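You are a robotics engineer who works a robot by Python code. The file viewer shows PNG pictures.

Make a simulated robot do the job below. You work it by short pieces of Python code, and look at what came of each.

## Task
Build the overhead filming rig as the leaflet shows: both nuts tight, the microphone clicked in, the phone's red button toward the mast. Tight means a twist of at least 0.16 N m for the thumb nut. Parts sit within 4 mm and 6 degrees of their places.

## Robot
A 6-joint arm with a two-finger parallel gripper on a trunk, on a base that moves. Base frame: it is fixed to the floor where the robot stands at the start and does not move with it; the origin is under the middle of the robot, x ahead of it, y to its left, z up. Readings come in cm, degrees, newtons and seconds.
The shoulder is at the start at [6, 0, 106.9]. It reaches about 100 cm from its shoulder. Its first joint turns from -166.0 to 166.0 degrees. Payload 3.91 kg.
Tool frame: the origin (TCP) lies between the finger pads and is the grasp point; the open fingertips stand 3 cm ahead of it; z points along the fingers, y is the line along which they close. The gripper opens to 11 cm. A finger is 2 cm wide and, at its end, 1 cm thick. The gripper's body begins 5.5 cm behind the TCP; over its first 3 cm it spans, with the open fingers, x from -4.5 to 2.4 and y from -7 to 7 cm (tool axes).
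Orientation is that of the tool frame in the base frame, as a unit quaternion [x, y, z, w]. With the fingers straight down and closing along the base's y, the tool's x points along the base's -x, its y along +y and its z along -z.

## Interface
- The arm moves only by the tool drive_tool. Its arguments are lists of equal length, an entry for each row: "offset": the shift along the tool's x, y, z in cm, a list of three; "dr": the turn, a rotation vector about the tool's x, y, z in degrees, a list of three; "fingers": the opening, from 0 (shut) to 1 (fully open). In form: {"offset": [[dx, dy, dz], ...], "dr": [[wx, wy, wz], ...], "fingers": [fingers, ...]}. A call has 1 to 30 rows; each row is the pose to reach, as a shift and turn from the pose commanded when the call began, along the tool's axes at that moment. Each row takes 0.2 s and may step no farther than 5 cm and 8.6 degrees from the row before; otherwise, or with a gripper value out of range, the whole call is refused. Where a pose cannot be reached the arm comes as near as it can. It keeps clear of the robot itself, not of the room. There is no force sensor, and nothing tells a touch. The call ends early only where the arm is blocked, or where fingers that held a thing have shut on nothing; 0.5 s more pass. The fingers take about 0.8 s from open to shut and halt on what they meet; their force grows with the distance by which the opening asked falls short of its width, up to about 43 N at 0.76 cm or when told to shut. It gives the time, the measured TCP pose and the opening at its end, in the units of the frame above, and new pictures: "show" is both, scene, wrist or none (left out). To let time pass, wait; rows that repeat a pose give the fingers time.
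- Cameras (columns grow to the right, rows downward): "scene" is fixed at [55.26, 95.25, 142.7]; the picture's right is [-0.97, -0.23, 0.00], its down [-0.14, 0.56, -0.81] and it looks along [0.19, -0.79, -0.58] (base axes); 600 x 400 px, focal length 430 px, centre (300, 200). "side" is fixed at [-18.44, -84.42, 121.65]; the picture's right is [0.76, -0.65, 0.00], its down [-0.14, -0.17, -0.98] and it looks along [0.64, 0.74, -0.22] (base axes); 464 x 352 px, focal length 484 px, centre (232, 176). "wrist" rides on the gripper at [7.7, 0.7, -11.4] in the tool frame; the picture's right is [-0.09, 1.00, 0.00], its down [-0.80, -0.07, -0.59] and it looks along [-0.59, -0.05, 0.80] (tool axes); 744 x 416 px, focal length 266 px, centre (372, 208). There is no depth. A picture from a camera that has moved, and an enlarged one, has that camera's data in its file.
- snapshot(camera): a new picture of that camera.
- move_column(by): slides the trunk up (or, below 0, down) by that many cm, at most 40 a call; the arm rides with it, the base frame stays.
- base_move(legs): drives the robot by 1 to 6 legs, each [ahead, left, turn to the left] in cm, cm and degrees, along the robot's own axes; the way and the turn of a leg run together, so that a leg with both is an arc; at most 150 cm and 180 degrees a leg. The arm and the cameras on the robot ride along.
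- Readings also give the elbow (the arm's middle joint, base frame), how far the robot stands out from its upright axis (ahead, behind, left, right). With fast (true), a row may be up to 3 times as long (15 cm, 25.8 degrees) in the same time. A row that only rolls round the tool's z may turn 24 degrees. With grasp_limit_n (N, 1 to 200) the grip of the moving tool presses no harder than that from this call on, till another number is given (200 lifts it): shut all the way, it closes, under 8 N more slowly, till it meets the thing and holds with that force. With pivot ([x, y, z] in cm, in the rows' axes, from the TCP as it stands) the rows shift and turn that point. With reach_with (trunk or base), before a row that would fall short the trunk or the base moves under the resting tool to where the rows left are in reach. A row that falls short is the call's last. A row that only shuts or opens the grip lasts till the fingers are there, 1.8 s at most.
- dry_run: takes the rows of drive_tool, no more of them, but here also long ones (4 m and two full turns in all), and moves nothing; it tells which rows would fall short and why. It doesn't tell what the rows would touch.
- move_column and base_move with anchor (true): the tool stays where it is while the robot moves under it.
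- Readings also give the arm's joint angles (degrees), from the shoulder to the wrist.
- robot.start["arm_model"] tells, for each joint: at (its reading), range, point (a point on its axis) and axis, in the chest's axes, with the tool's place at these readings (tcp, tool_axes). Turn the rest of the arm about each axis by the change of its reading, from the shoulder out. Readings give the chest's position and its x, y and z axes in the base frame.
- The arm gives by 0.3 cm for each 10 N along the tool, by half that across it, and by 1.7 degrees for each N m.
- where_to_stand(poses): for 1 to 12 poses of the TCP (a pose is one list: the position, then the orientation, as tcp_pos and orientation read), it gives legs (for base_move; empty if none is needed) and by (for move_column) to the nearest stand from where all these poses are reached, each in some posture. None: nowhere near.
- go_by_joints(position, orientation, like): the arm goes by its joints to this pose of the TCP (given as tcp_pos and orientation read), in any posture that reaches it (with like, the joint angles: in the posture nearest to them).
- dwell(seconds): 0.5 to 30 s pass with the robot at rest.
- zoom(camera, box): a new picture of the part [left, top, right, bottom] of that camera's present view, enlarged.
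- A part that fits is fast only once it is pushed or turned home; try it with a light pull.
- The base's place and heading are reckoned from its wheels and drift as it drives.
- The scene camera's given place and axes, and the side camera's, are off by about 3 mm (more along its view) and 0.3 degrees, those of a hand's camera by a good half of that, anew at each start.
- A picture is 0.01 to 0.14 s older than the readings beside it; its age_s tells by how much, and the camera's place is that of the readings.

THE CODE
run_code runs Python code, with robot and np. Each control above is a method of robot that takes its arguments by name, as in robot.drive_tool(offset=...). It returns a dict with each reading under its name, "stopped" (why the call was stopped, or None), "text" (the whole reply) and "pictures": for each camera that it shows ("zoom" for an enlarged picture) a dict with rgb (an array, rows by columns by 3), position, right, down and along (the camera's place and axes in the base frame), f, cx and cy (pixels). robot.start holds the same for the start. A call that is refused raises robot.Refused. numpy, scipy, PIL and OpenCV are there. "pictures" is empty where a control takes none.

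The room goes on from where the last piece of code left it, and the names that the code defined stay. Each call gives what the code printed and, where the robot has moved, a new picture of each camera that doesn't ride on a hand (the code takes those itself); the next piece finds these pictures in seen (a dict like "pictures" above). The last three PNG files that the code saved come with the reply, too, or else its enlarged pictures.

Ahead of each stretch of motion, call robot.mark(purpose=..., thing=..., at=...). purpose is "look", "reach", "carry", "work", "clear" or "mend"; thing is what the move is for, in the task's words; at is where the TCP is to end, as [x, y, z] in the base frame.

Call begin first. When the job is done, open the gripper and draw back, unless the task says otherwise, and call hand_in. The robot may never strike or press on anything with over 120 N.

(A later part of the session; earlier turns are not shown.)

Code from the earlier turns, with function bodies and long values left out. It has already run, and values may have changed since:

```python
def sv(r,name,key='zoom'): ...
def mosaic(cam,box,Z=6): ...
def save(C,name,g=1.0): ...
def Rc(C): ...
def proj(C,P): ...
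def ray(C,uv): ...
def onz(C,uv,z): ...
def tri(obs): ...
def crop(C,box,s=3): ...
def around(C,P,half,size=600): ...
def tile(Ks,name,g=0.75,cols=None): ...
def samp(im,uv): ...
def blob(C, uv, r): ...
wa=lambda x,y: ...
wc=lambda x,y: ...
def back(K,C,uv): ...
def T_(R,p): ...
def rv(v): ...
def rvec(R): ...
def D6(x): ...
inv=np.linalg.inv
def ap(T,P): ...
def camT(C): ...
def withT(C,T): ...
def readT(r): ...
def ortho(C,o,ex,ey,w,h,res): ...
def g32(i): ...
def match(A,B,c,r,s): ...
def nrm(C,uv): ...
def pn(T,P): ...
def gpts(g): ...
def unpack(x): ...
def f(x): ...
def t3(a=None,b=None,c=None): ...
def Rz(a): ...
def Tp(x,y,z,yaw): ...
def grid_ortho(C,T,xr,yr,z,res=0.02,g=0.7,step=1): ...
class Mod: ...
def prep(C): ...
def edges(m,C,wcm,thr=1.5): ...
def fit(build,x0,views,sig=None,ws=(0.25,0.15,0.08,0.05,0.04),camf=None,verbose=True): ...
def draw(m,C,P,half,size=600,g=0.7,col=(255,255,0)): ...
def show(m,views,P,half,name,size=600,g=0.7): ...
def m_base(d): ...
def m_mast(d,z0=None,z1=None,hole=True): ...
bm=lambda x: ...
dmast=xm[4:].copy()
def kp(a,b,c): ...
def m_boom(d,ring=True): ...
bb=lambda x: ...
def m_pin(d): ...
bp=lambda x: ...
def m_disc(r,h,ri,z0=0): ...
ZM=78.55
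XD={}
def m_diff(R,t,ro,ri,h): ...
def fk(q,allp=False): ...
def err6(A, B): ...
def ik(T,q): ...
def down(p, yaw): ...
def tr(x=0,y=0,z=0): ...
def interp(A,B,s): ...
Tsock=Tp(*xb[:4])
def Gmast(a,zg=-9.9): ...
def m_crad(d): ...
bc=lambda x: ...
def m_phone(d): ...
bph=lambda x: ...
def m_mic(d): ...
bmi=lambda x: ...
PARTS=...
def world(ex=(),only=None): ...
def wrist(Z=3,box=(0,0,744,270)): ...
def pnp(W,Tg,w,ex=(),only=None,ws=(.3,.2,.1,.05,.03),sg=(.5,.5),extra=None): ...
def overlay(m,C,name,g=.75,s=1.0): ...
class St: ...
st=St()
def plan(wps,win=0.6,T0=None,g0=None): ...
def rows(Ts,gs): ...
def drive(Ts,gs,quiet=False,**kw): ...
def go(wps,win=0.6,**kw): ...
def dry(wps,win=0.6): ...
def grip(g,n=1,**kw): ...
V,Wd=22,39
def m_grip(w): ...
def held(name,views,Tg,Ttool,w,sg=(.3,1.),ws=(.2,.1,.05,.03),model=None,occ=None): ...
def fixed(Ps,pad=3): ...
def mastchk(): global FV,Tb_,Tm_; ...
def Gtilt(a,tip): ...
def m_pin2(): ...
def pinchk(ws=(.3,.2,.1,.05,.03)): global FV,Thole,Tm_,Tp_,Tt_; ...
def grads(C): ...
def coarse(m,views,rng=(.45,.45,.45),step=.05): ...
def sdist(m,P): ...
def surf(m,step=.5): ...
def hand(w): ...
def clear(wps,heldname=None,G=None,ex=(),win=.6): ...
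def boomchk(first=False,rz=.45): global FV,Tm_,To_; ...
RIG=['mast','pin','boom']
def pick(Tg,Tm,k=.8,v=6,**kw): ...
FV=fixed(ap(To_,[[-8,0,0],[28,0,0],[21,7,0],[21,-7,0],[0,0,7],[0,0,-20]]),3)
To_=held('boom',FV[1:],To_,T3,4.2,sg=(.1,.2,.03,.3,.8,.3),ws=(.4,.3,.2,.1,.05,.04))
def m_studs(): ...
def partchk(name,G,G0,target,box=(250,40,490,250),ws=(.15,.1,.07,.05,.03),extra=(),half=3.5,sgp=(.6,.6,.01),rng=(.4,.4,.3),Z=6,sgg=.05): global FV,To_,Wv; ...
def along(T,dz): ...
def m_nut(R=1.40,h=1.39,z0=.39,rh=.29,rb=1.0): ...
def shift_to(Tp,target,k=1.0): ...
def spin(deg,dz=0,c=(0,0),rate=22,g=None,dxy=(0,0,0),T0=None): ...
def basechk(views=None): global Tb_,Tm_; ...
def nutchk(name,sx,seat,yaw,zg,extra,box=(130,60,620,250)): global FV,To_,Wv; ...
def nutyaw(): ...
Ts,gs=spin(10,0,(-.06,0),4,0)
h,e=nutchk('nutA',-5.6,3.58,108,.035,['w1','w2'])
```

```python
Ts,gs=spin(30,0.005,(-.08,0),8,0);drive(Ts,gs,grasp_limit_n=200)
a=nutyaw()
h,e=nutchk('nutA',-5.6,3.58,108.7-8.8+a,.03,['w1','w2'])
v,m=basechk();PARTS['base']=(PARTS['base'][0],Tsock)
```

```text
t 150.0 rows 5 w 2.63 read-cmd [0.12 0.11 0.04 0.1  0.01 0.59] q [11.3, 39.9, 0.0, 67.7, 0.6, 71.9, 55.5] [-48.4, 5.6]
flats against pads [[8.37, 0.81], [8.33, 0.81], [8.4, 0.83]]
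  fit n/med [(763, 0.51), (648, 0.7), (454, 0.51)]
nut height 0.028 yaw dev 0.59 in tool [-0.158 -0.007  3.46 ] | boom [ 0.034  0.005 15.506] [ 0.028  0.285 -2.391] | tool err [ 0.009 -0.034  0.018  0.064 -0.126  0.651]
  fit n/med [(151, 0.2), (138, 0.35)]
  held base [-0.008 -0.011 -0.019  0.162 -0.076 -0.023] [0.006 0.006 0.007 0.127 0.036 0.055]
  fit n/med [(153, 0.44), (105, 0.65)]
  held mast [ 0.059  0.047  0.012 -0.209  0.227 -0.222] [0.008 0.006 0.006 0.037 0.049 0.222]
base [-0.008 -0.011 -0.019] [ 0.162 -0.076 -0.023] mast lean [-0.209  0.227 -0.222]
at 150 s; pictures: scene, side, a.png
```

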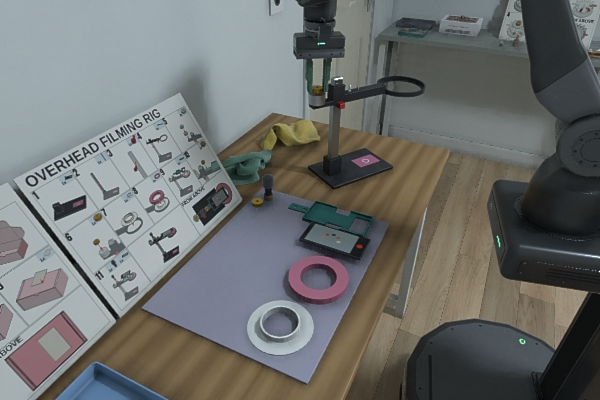

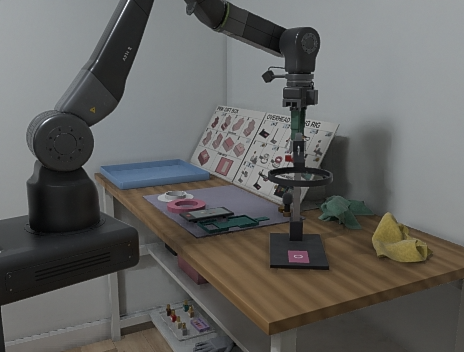

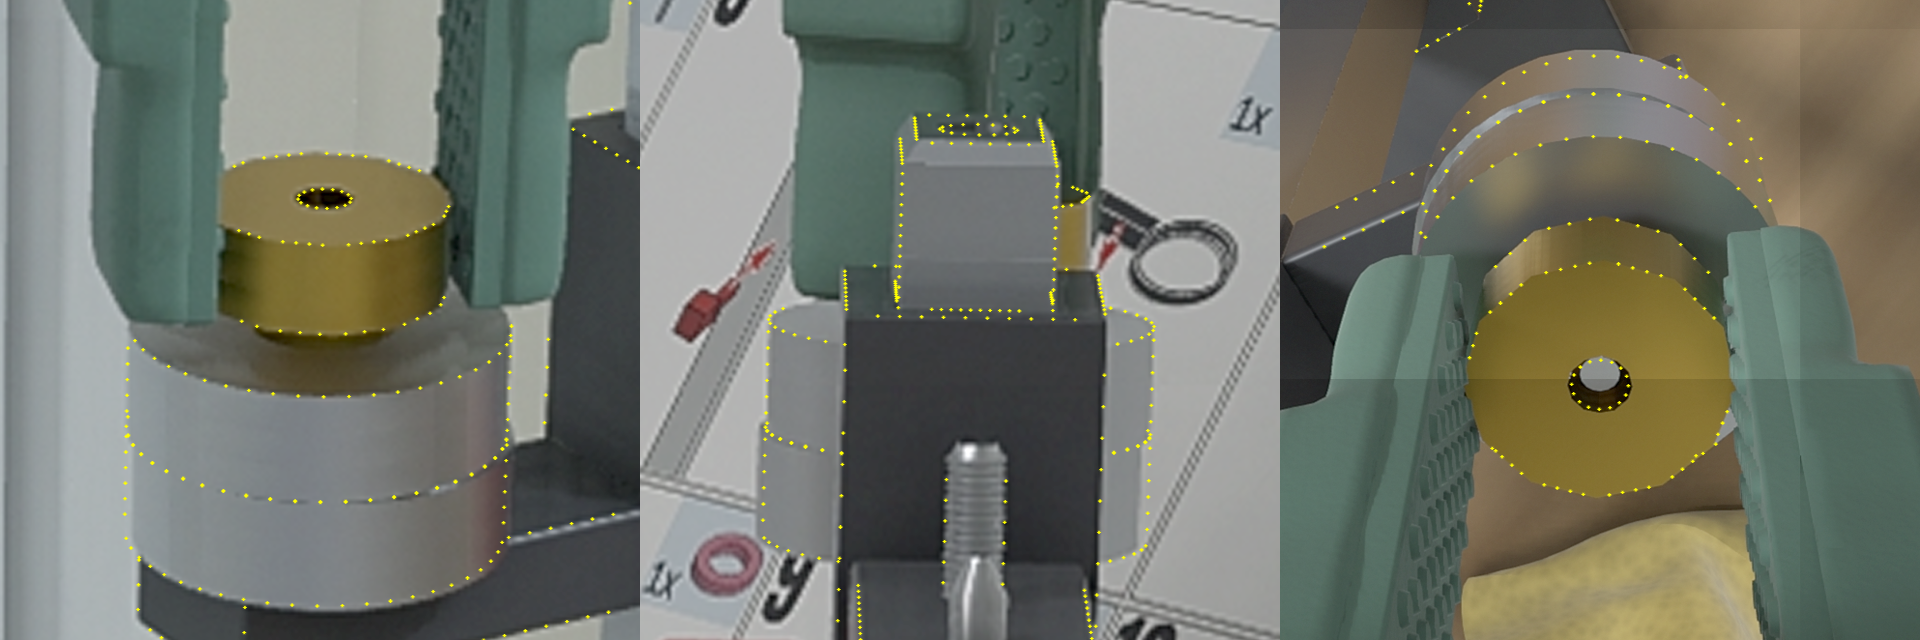

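```python
Ts,gs=spin(12,0.003,(-.08,0),5,0);drive(Ts,gs)
a=nutyaw()
h,e=nutchk('nutA',-5.6,3.58,108.7-8.4-12+a,.025,['w1','w2'])
v,m=basechk();PARTS['base']=(PARTS['base'][0],Tsock)
```

```text
t 151.2 rows 4 w 2.63 read-cmd [ 0.15  0.28  0.07  0.05 -0.03 -0.02] q [11.2, 39.9, 0.0, 67.6, 0.5, 72.1, 68.2] [-48.4, 5.6]
flats against pads [[-8.71, 0.8], [-8.69, 0.8], [-8.78, 0.79]]
  fit n/med [(786, 0.49), (642, 0.71), (386, 0.53)]
nut height 0.029 yaw dev -0.48 in tool [-0.138 -0.003  3.46 ] | boom [ 0.032  0.002 15.504] [ 0.011  0.3   -2.135] | tool err [ 0.014 -0.026  0.022  0.042 -0.021  0.119]
  fit n/med [(151, 0.17), (139, 0.33)]
  held base [-0.007 -0.01  -0.019  0.143 -0.077 -0.019] [0.006 0.006 0.007 0.127 0.036 0.055]
  fit n/med [(154, 0.45), (106, 0.54)]
  held mast [ 0.056  0.038  0.015 -0.18   0.219 -0.165] [0.008 0.006 0.006 0.038 0.048 0.221]
base [-0.007 -0.01  -0.019] [ 0.143 -0.077 -0.019] mast lean [-0.18   0.219 -0.165]
at 151 s; pictures: scene, side, a.png
```

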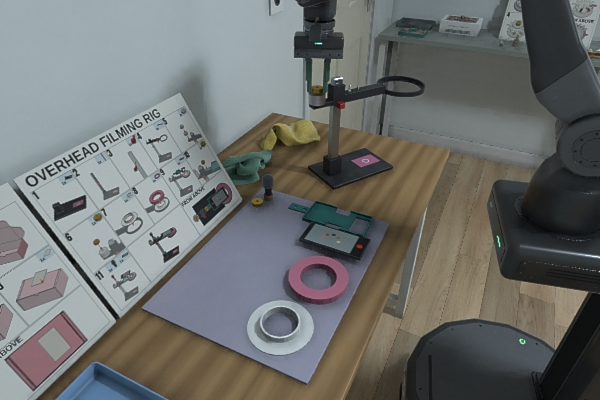

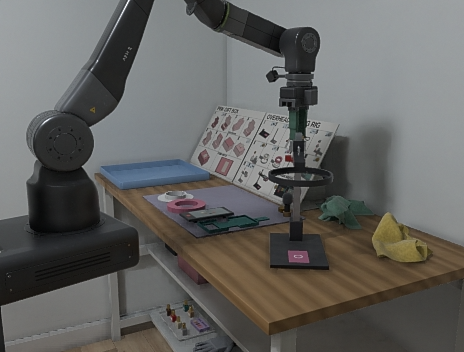

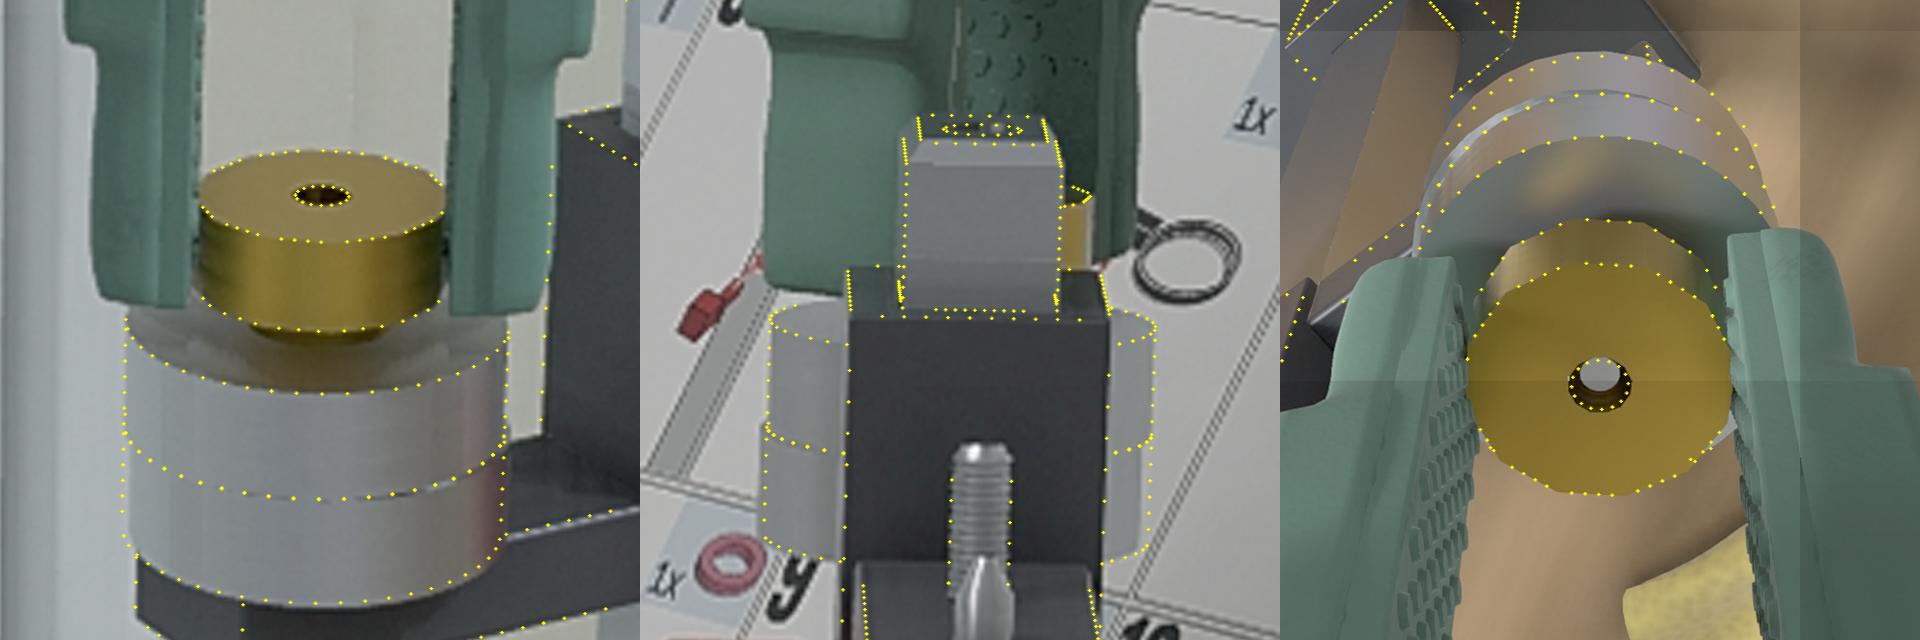

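```python
PARTS['nutA']=(PARTS['nutA'][0],nutchk.N);RIG.append('nutA')
robot.mark(purpose='clear',thing='thumb nut for the weights',at=(tr(z=5)@st.Tc)[:3,3].round(1).tolist())
grip(4.0)
Tg=down(PARTS['diff'][1][:3,3]+[0,0,3.5],120)
wp=[(tr(z=4.5)@st.Tc,14,30,None),(tr(0,10,4)@st.Tc,V,30,None),(tr(z=7)@Tg,V,Wd,8.5),(tr(z=2.2)@Tg,10,30,None)]
dry(wp);clear(wp)
robot.mark(purpose='reach',thing='white diffuser',at=Tg[:3,3].round(1).tolist())
go(wp)
W2=wrist(3);T2=pnp(W2,st.Tc,8.5,ex=RIG,sg=(.3,.25));print(err6(st.Tc,T2))
overlay(pnp.m,pnp.C,'a.png',s=.5)
def rigchk(vi=(0,1),extra=()):
    global To_,FV
    To0=PARTS['boom'][1]
    FV=fixed(ap(To0,[[-9,0,0],[28,0,0],[21,7,0],[21,-7,0],[-6,0,9],[21,0,9],[0,0,-20],[16,0,-21]]),3)
    rig=PARTS['boom'][0]+m_mast(dmast,z0=0).at(tr(z=-.248))+world(only=list(extra)).at(inv(To0))+world(only=['pin','mast']).at(inv(To0)).solids();g=m_grip(st.r['width']).at(st.Tc)
    x=fit(lambda x:rig.at(To0@D6(x))+g,np.zeros(6),[FV[i] for i in vi],sig=[.1,.2,.03,.4,.6,1.5],ws=(.6,.5,.4,.3,.2,.15,.1,.05,.04));To_=To0@D6(x)
    for k in RIG: PARTS[k]=(PARTS[k][0],To_@inv(To0)@PARTS[k][1])
    print('boom',(inv(Tsock)@To_)[:3,3],rvec((inv(Tsock)@To_)[:3,:3]));rigchk.m=rig.at(To_)+g
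rigchk((1,));show(rigchk.m,FV,ap(To_,[16,0,1]),10,'b.png',800)
```

```text
t 152.1 rows 1 w 4.05 read-cmd [ 0.06  0.25  0.02  0.13  0.06 -0.02] q [11.3, 40.0, 0.0, 67.6, 0.5, 72.1, 68.2] [-48.4, 5.6]
20 rows; max step 4.3 1.85 every row is in reach
clearance 0.6 0.9 2.4 3.7 6.3 9.5 12.6 15.1 17.6 18.3 16.2 14.3 12.3 10.2 8.1 6.1 4.2 2.4 1.5 1.3
t 157.0 rows 20 w 8.53 read-cmd [ 0.1   0.19 -0.05 -0.36  0.07  0.1 ] q [-39.0, 61.5, 0.0, 68.6, -0.3, 50.0, 99.1] [-48.4, 5.6]
  fit n/med [(187, 0.3)]
[ 0.067 -0.016 -0.052 -0.261 -0.017 -0.017]
  fit n/med [(411, 0.73)]
boom [ 0.031 -0.001 15.517] [ 0.035  0.233 -1.832]
at 157 s; pictures: scene, side, a.png, b.png
```

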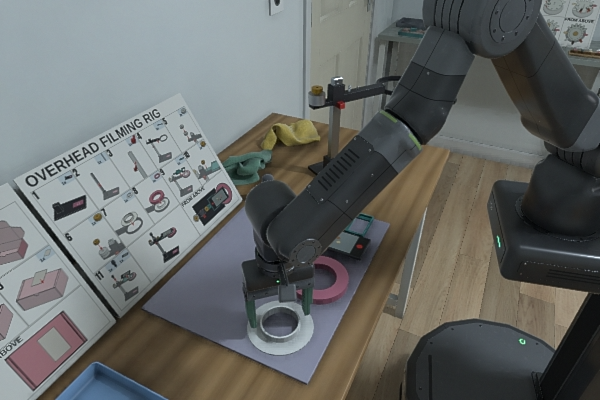

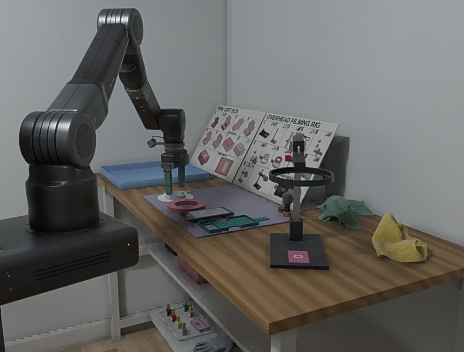

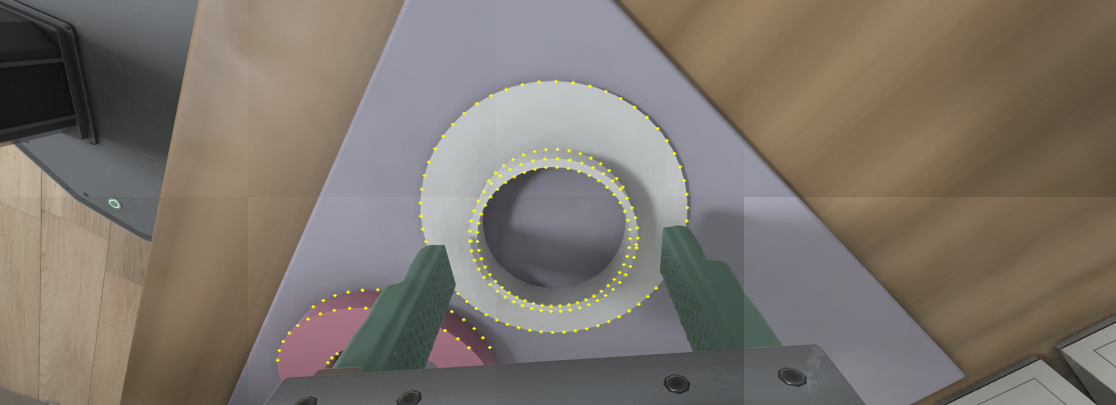

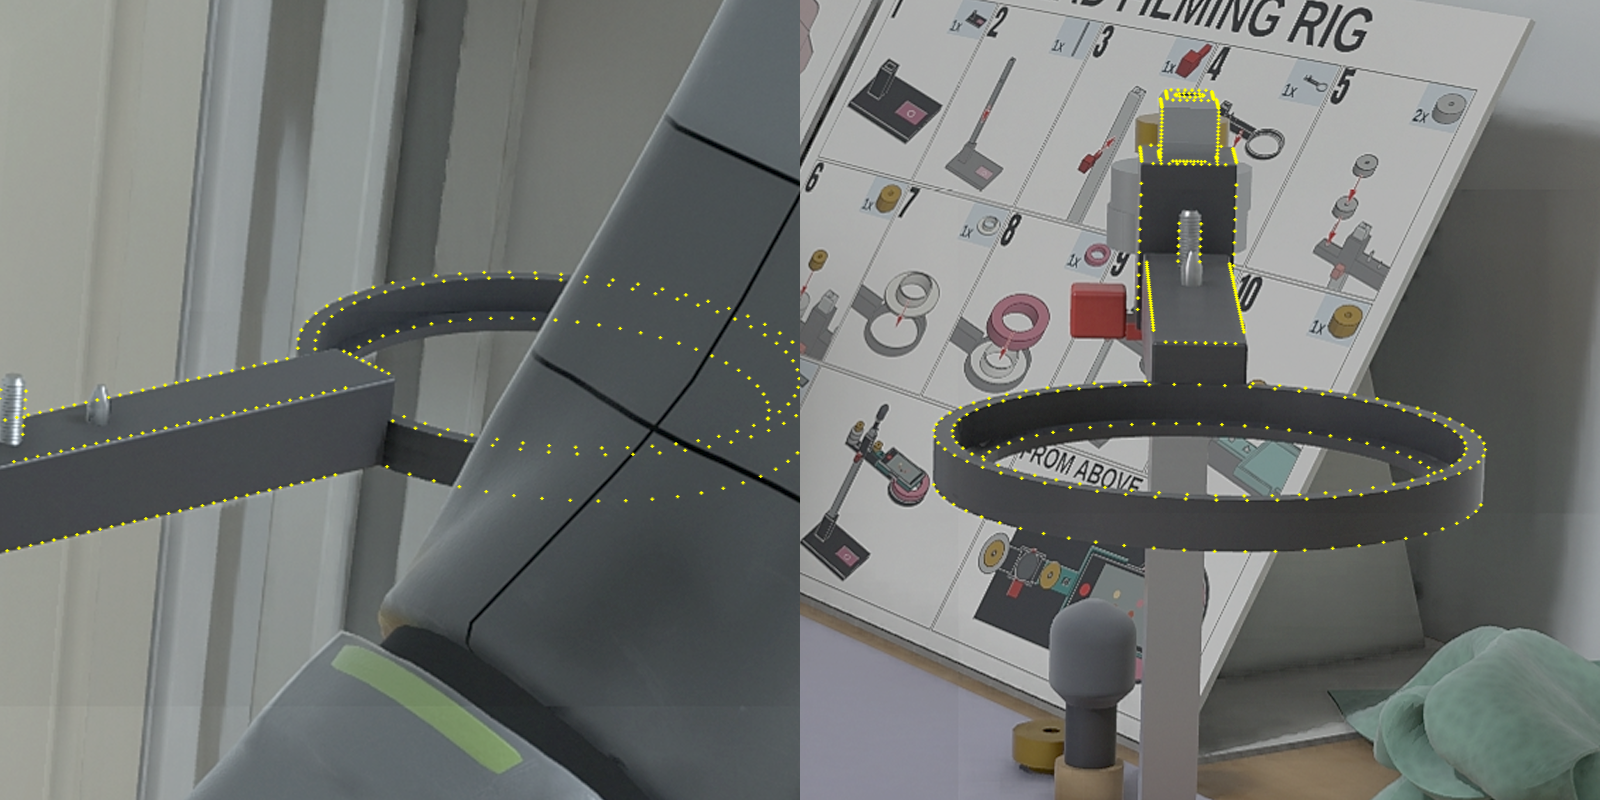

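```python
pick(Tg,T2,k=np.array([.5,.5,.25]),grasp_limit_n=25)
W3=wrist(3);T3=pnp(W3,st.Tc,st.r['width'],ex=RIG,sg=(.2,.2));print(err6(st.Tc,T3))
Td_=held('diff',[pnp.C],PARTS['diff'][1]@Tp(0,0,0,120),T3,st.r['width'],sg=(.3,.3,.05,.1,.1,.01))
Gd=inv(Td_)@T3;print(Gd)
Tst=To_@Tp(21,0,0,-88)
wp=[(tr(z=6)@st.Tc,14,30,None),(tr(1,20,0)@Tst@tr(z=6)@Gd,V,30,None),(Tst@tr(z=5.5)@Gd,18,30,None),(Tst@tr(z=2.0)@Gd,6,30,None)]
dry(wp);clear(wp,'diff',Gd)
robot.mark(purpose='carry',thing='white diffuser',at=(Tst@tr(z=.3)@Gd)[:3,3].round(1).tolist())
go(wp)
Gd0=Gd.copy();Td_=partchk('diff',Gd,Gd0,Tp(20.99,0,1.2,-88),extra=['w1','w2'],box=(130,10,620,250),half=8,Z=4)
```

```text
t 159.3 rows 6 w 6.91 read-cmd [ 0.24  0.39 -0.04 -0.06 -0.1   0.16] q [-39.0, 63.7, 0.0, 68.3, -0.1, 47.9, 99.1] [-48.4, 5.6]
  fit n/med [(152, 0.31)]
[ 0.016  0.029 -0.105 -0.004  0.058  0.071]
  fit n/med [(134, 0.3)]
  held diff [-0.    -0.001 -0.001 -0.036 -0.001 -0.   ] [0.004 0.003 0.008 0.074 0.073 0.01 ]
[[ 1.     0.001  0.     0.041]
 [ 0.001 -1.     0.002 -0.005]
 [ 0.    -0.002 -1.     3.41 ]
 [ 0.     0.     0.     1.   ]]
26 rows; max step 4.39 1.22 every row is in reach
clearance 3.5/3.6 3.5/3.7 4.4/4.5 5.6/5.5 7.2/7.1 8.9/8.8 10.6/10.4 12.2/12.1 13.9/13.8 15.6/15.4 17.3/17.1 16.5/16.5 15.1/13.6 14.0/11.5 12.5/10.1 11.0/9.7 8.1/7.8 5.8/5.7 4.9/4.2 4.3/3.7 3.7/3.7 3.4/3.8 2.7/3.3 2.0/2.8 1.8/2.7 1.8/2.7
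t 165.3 rows 26 w 6.91 read-cmd [ 0.2   0.28  0.06  0.12  0.02 -0.09] q [37.9, 32.9, 0.0, 82.8, 0.2, 64.3, 7.0] [-48.4, 5.6]
coarse [-0.    0.05  0.  ] [ 0.05  0.05 -0.05]
  fit n/med [(816, 0.56), (448, 0.6), (366, 0.61)]
[[ 0.003  0.036 -0.018 -0.043 -0.015  0.002]
 [-0.009  0.003  0.032 -0.184 -0.091 -0.   ]
 [ 0.008 -0.002 -0.006  0.054  0.006 -0.117]]
part from target [-0.006 -0.026  0.794] [-0.198 -0.047 -0.002] | boom [ 0.    -0.001 15.499] [-0.008  0.218 -1.83 ] | tool err [ 0.048  0.039 -0.024  0.153 -0.032 -0.116]
at 165 s; pictures: scene, side, a.png
```

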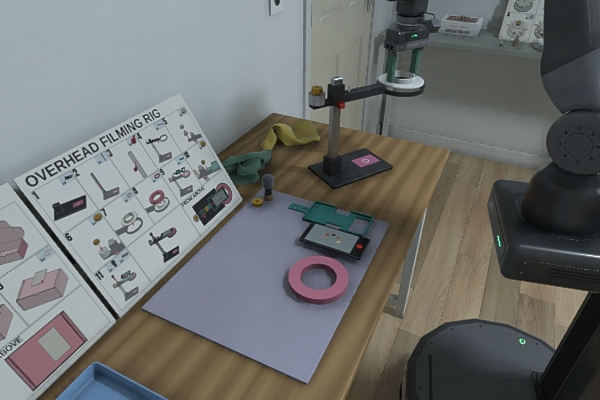

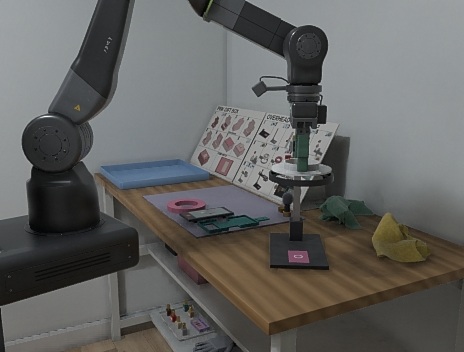

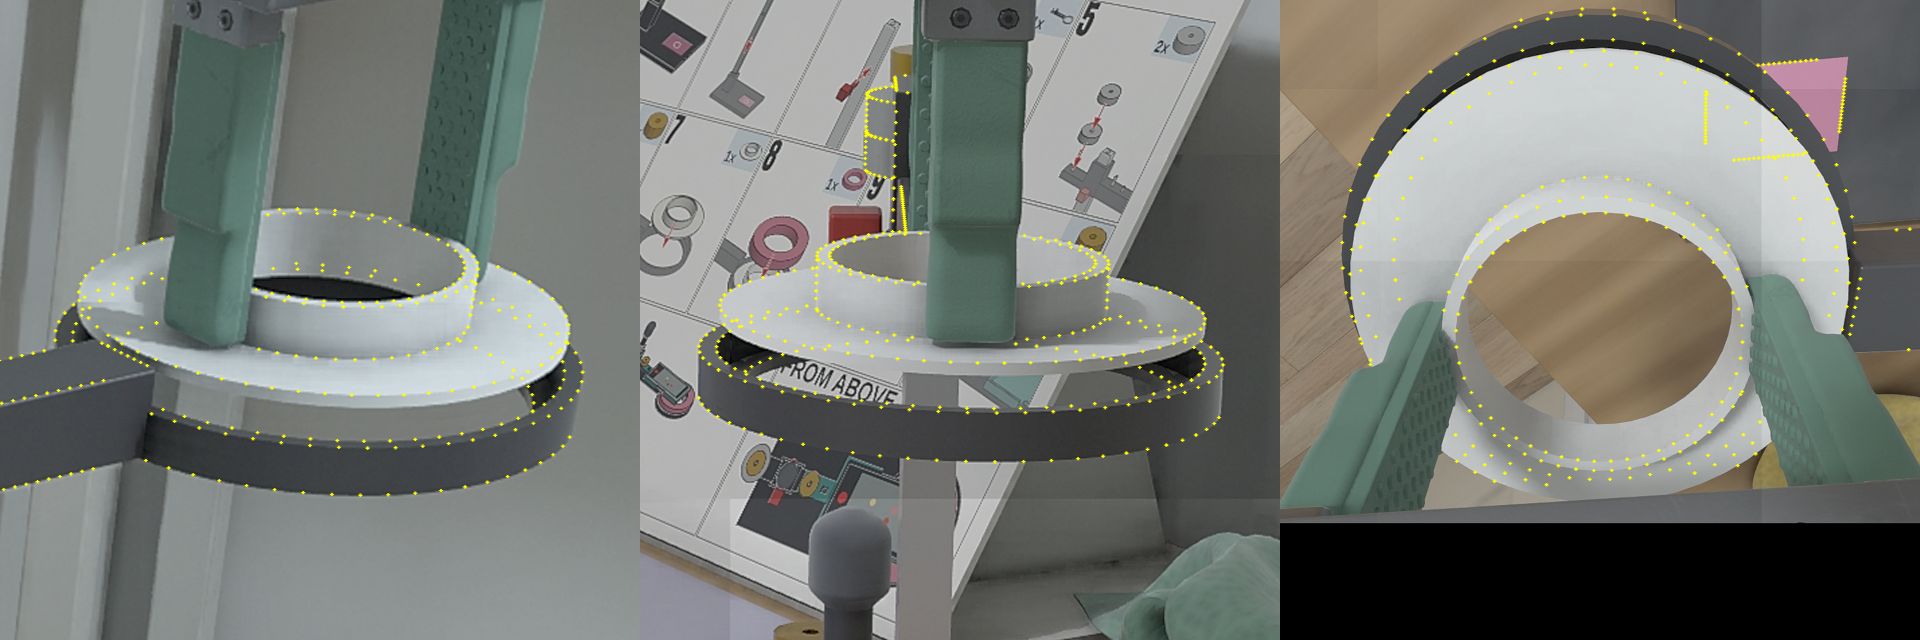

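```python
md=m_diff(*XD['diff'][2:]);md.circ([0,0,0],6,'bot',60);md.ocyl([0,0],6.05,0,.3,3.28);PARTS['diff']=(md,PARTS['diff'][1])
Td_=partchk('diff',Gd,Gd0,Tp(20.99,0,1.2,-88),box=(130,10,620,250),half=8,Z=4)
Gd=inv(Td_)@st.Tc
A=shift_to(Td_,Tp(20.99,0,1.4,-88),.7)
go([(A,1.5,5,None),(along(A,-.5),1.,5,None)],win=.3)
Td_=partchk('diff',Gd,Gd0,Tp(20.99,0,1.2,-88),box=(130,10,620,250),half=8,Z=4)
```

```text
coarse [-0. -0.  0.] [ 0.05  0.05 -0.05]
  fit n/med [(689, 0.52), (405, 0.57), (356, 0.59)]
[[ 0.003 -0.011  0.003  0.03   0.004  0.036]
 [-0.01   0.004  0.03  -0.196 -0.07  -0.   ]
 [ 0.008 -0.001 -0.006  0.064 -0.003 -0.097]]
part from target [-0.006 -0.028  0.791] [-0.207 -0.057 -0.038] | boom [ 0.003 -0.012 15.502] [ 0.022  0.222 -1.794] | tool err [ 0.047  0.038 -0.026  0.145 -0.041 -0.097]
t 166.7 rows 6 w 6.91 read-cmd [-0.01  0.35  0.01  0.06  0.17  0.01] q [38.0, 33.7, 0.0, 83.5, 0.2, 62.9, 6.8] [-48.4, 5.6]
coarse [-0.1 -0.1 -0.1] [-0.15 -0.1   0.05]
  fit n/med [(684, 0.44), (363, 0.45), (340, 0.57)]
[[-0.082 -0.029  0.105  0.041  0.439  0.241]
 [ 0.038 -0.05  -0.009 -0.045 -0.853 -0.   ]
 [-0.006  0.003 -0.008  0.217  0.742 -0.068]]
part from target [ 0.133  0.048 -0.102] [ 0.183 -0.965 -0.281] | boom [ 0.062 -0.038 15.507] [ 0.07   0.66  -1.552] | tool err [-0.079 -0.013  0.014  0.145  0.111 -0.065]
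at 167 s; pictures: scene, side, a.png
```

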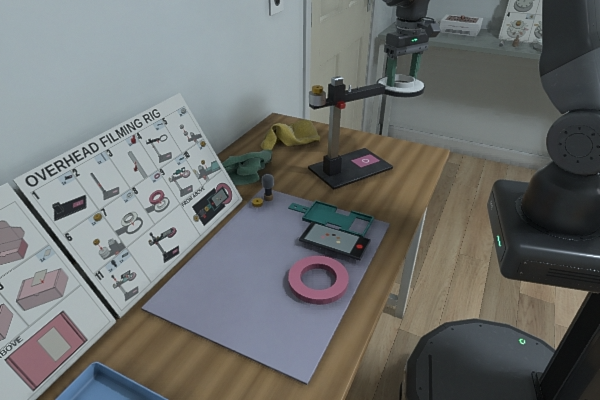

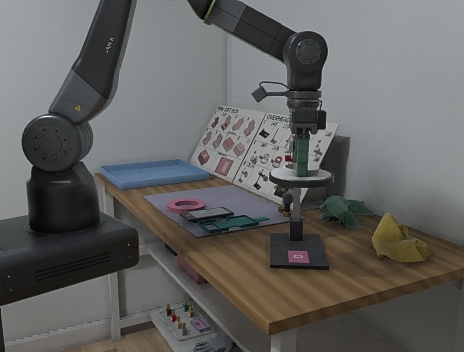

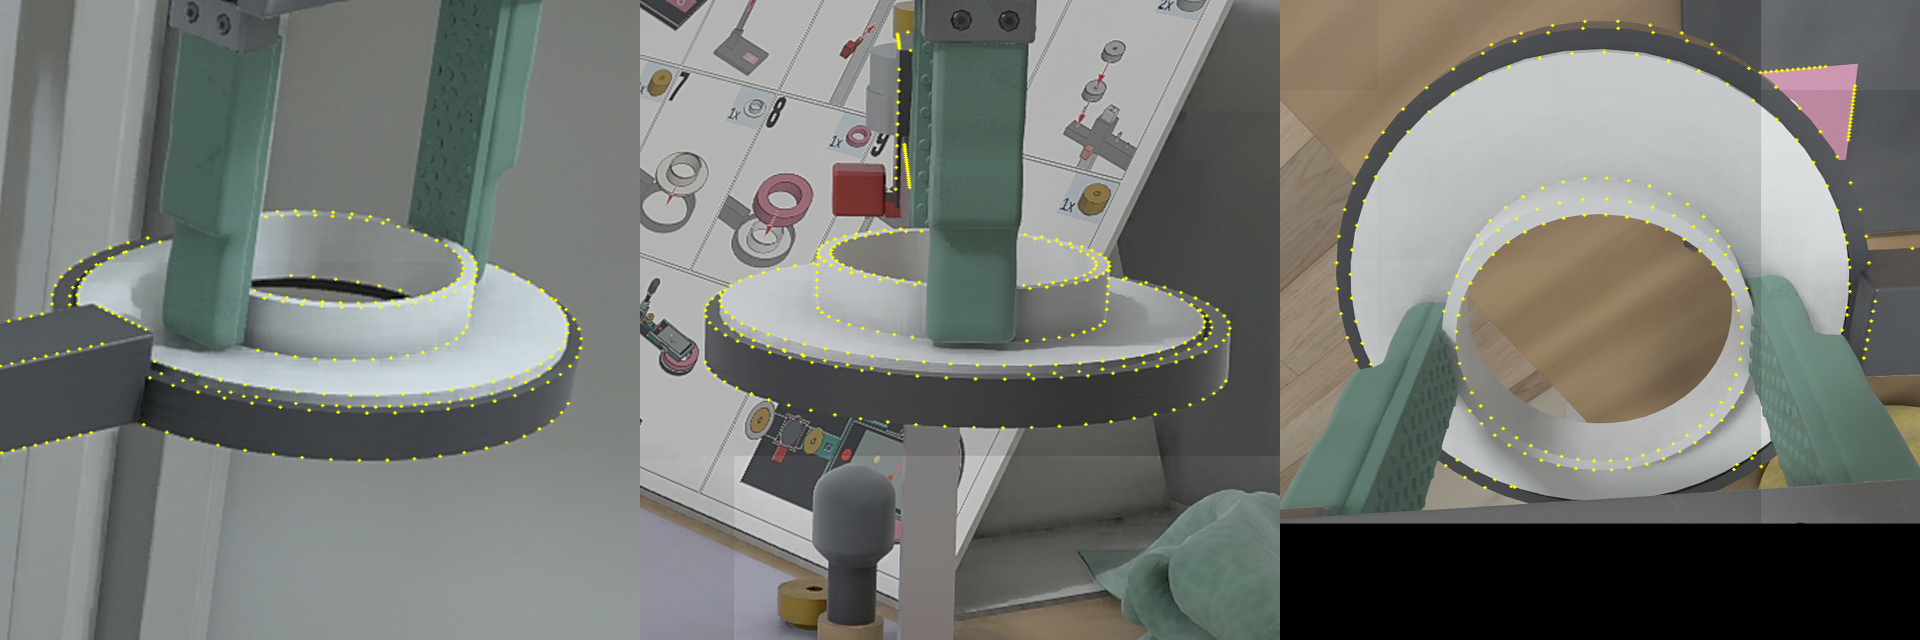

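```python
Gd=inv(Td_)@st.Tc
F_=(To_@Tp(20.99,0,1.2,-88))[:3,:3]
A=tr(*(F_@[-.03,-.03,.25]))@st.Tc;B=tr(*(F_@[-.125,-.085,.22]))@st.Tc
go([(A,1,5,None),(B,.6,5,None),(along(B,-.3),.8,5,None)],win=.3)
Td_=partchk('diff',Gd,inv(Td_)@partchk.tool,Tp(20.99,0,1.2,-88),box=(130,10,620,250),half=8,Z=4)
```

```text
t 168.0 rows 6 w 6.91 read-cmd [0.13 0.32 0.01 0.16 0.13 0.01] q [37.9, 34.0, 0.0, 83.2, 0.3, 62.8, 7.0] [-48.4, 5.6]
coarse [0.15 0.1  0.1 ] [ 0.15 -0.   -0.05]
  fit n/med [(682, 0.47), (399, 0.48), (367, 0.53)]
[[ 0.101 -0.011 -0.099 -0.022 -0.312  0.277]
 [-0.024  0.004 -0.006 -0.101  0.089 -0.   ]
 [-0.001 -0.001 -0.    -0.001  0.001 -0.041]]
part from target [ 0.001 -0.059 -0.352] [-0.23  -0.844 -0.557] | boom [-0.015 -0.017 15.507] [ 0.046  0.349 -1.275] | tool err [ 0.079 -0.032 -0.043  0.154 -0.024 -0.109]
at 168 s; pictures: scene, side, a.png
```

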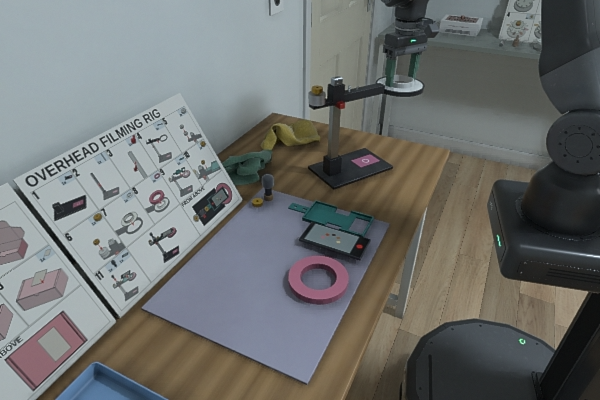

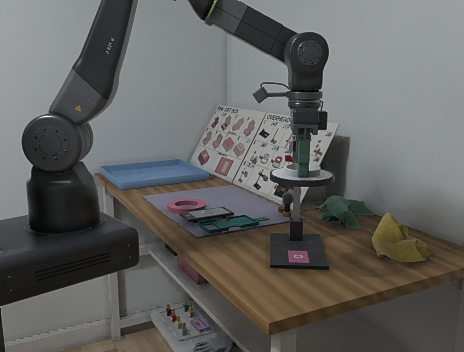

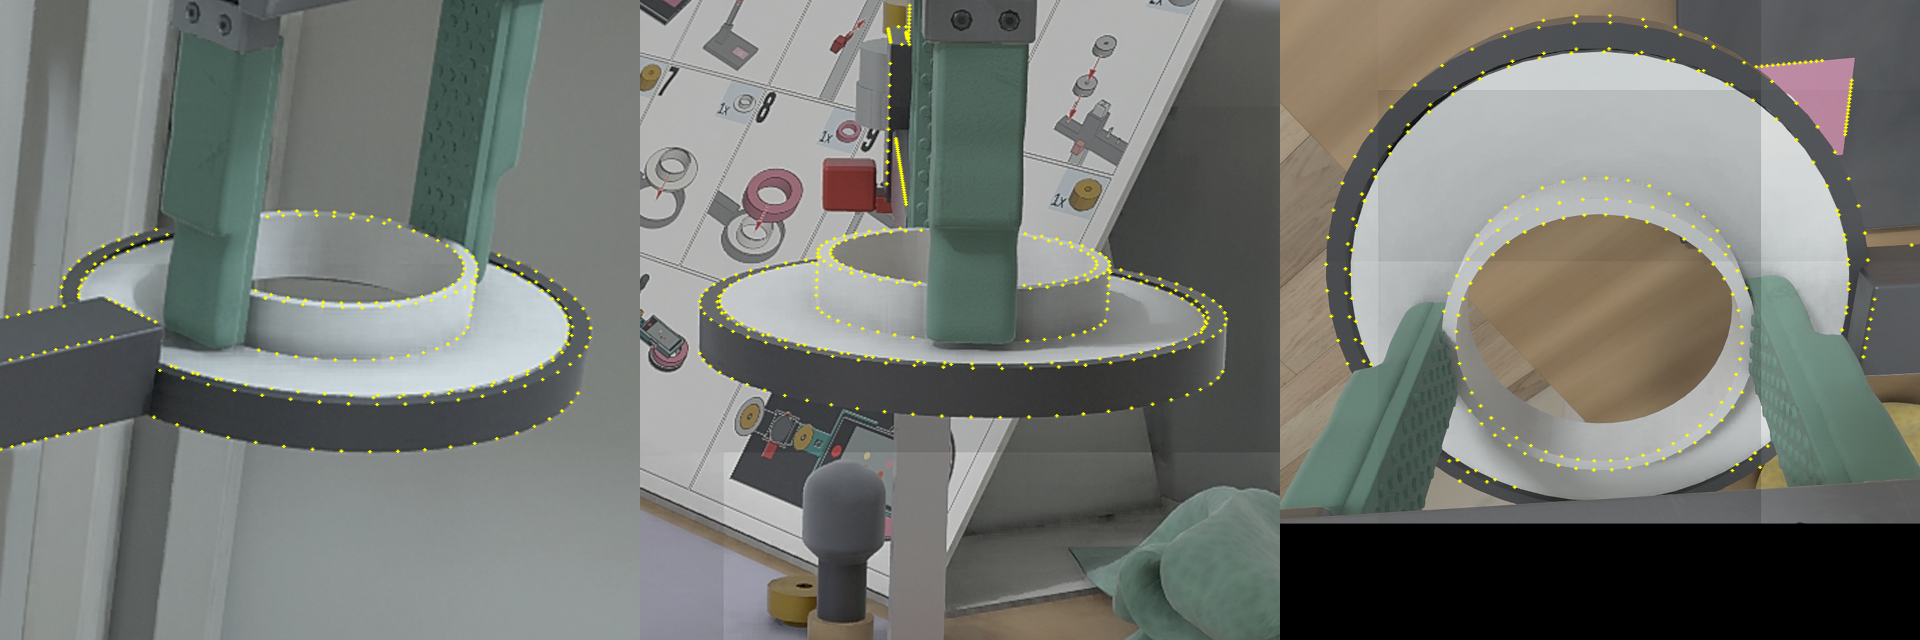

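```python
Gd=inv(Td_)@st.Tc;Gd0=inv(Td_)@partchk.tool
go([(tr(*(To_[:3,:3]@[.03,.36,-.55]))@st.Tc,1,5,None)],win=.3)
PARTS_b=PARTS['boom'][1]
for k in RIG: PARTS[k]=(PARTS[k][0],PARTS_b@Tp(0,0,0,.9)@inv(PARTS_b)@PARTS[k][1])
Td_=partchk('diff',Gd,Gd0,Tp(20.99,0,0,-88),box=(130,10,620,250),half=8,Z=4)
```

```text
t 169.4 rows 5 w 6.91 read-cmd [ 0.07  0.19 -0.04  0.16  0.13  0.01] q [38.0, 34.7, 0.0, 83.2, 0.2, 62.1, 6.9] [-48.4, 5.6]
coarse [-0.05 -0.   -0.05] [-0.1   0.05 -0.  ]
  fit n/med [(670, 0.53), (388, 0.51), (365, 0.58)]
[[-0.017  0.045  0.044 -0.086  0.227 -0.451]
 [-0.007 -0.031 -0.01   0.005 -0.075  0.   ]
 [ 0.002 -0.     0.     0.068  0.047  0.027]]
part from target [-0.084 -0.038  0.377] [-0.    -0.836 -1.007] | boom [ 0.004 -0.007 15.501] [-0.038  0.576 -0.826] | tool err [ 0.009  0.038 -0.053  0.122  0.047 -0.08 ]
at 169 s; pictures: scene, side, a.png
```

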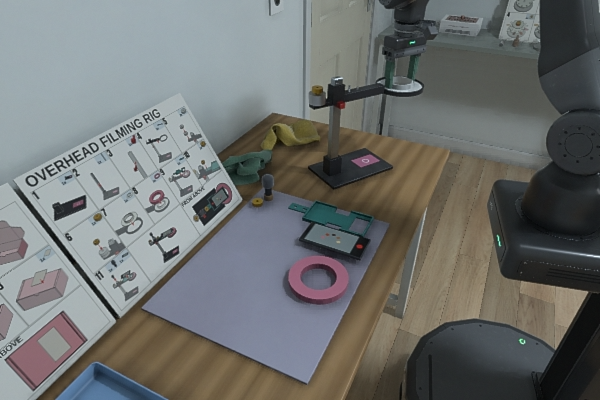

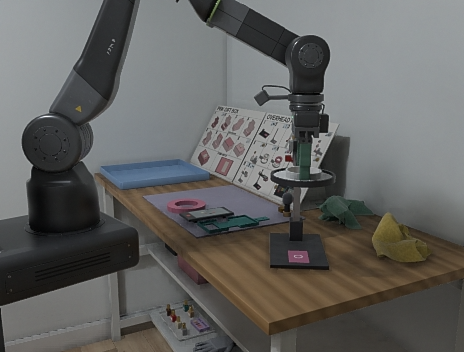

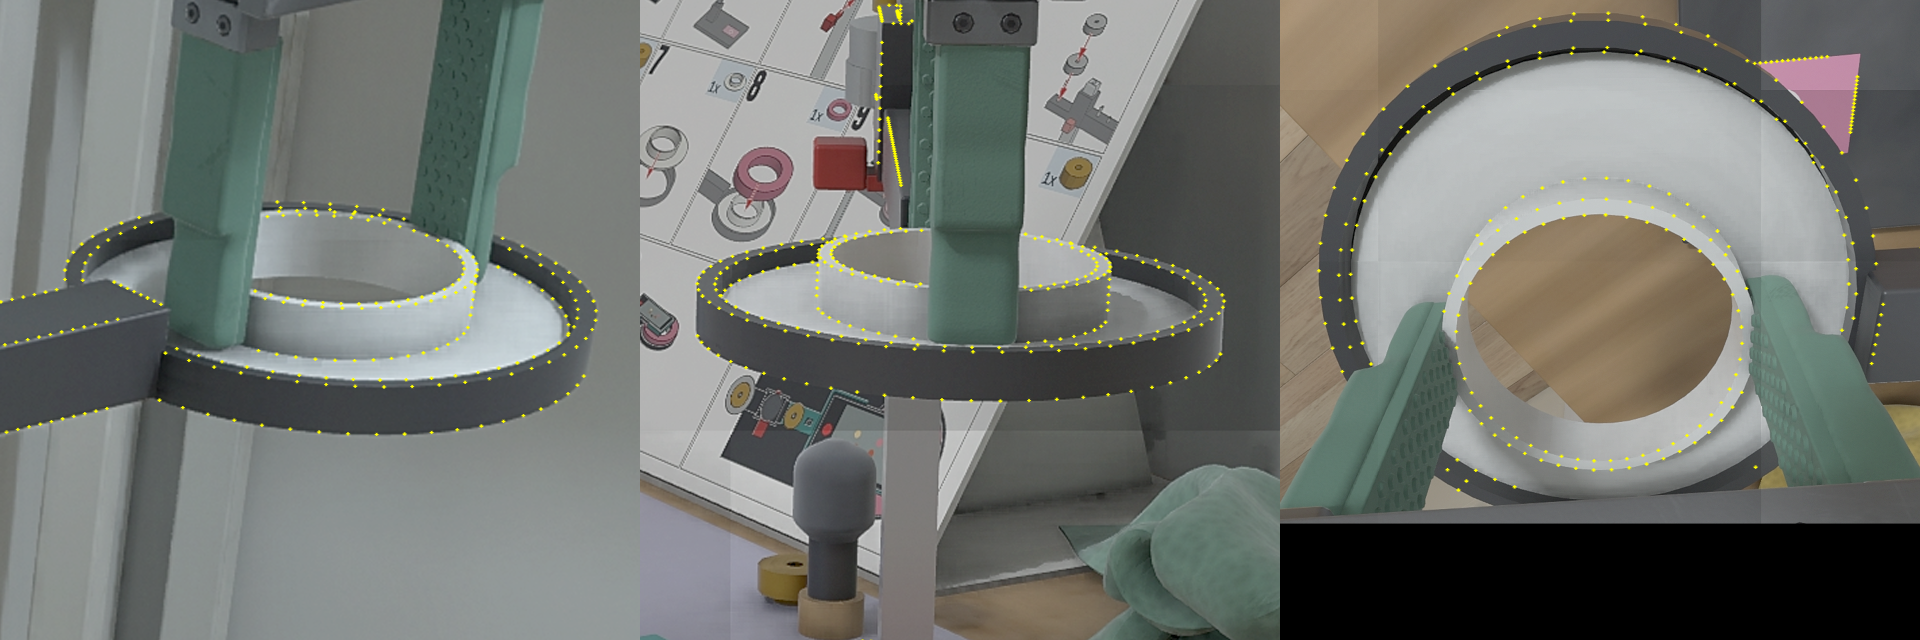

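```python
PARTS['diff']=(PARTS['diff'][0],To_@Tp(20.99,0,.3,0));RIG.append('diff')
robot.mark(purpose='clear',thing='white diffuser',at=(tr(z=4)@st.Tc)[:3,3].round(1).tolist())
grip(8.2)
Tk0=T_(Rz(140),[*PARTS['pink'][1][:2,3],ZM]);PARTS['pink']=(PARTS['pink'][0],Tk0)
Gk=Gtilt(0,[0,4.77,.9]);Tg=Tk0@Gk
wp=[(tr(z=4.5)@st.Tc,14,30,None),(tr(0,14,3.5)@st.Tc,V,30,None),(tr(z=7)@Tg,V,Wd,3.6),(tr(z=2)@Tg,10,30,None)]
dry(wp);clear(wp)
robot.mark(purpose='reach',thing='pink ring light',at=Tg[:3,3].round(1).tolist())
go(wp)
W2=wrist(3);T2=pnp(W2,st.Tc,3.6,ex=RIG,sg=(.3,.25));print(err6(st.Tc,T2))
overlay(pnp.m,pnp.C,'a.png',s=.5)
rigchk((1,),['diff']);show(rigchk.m,FV,ap(To_,[18,0,1]),10,'b.png',700)
```

```text
t 170.2 rows 1 w 8.23 read-cmd [0.09 0.14 0.01 0.12 0.02 0.01] q [38.0, 34.7, 0.0, 83.1, 0.3, 62.2, 6.9] [-48.4, 5.6]
20 rows; max step 4.41 0.51 every row is in reach
clearance 0.5 0.8 2.1 2.8 3.1 3.7 7.7 9.8 11.0 12.1 13.6 13.5 11.6 9.8 8.0 6.2 4.3 2.6 1.6 1.4
t 175.1 rows 20 w 3.59 read-cmd [ 0.35  0.29 -0.04 -0.11  0.04 -0.24] q [-28.8, 51.1, 0.0, 95.8, -0.2, 33.2, 69.2] [-48.4, 5.6]
  fit n/med [(194, 0.76)]
[ 0.226  0.022 -0.124 -0.205  0.178 -1.01 ]
  fit n/med [(515, 0.65)]
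boom [ 0.011 -0.02  15.521] [-0.091  0.64  -0.695]
at 175 s; pictures: scene, side, a.png, b.png
```

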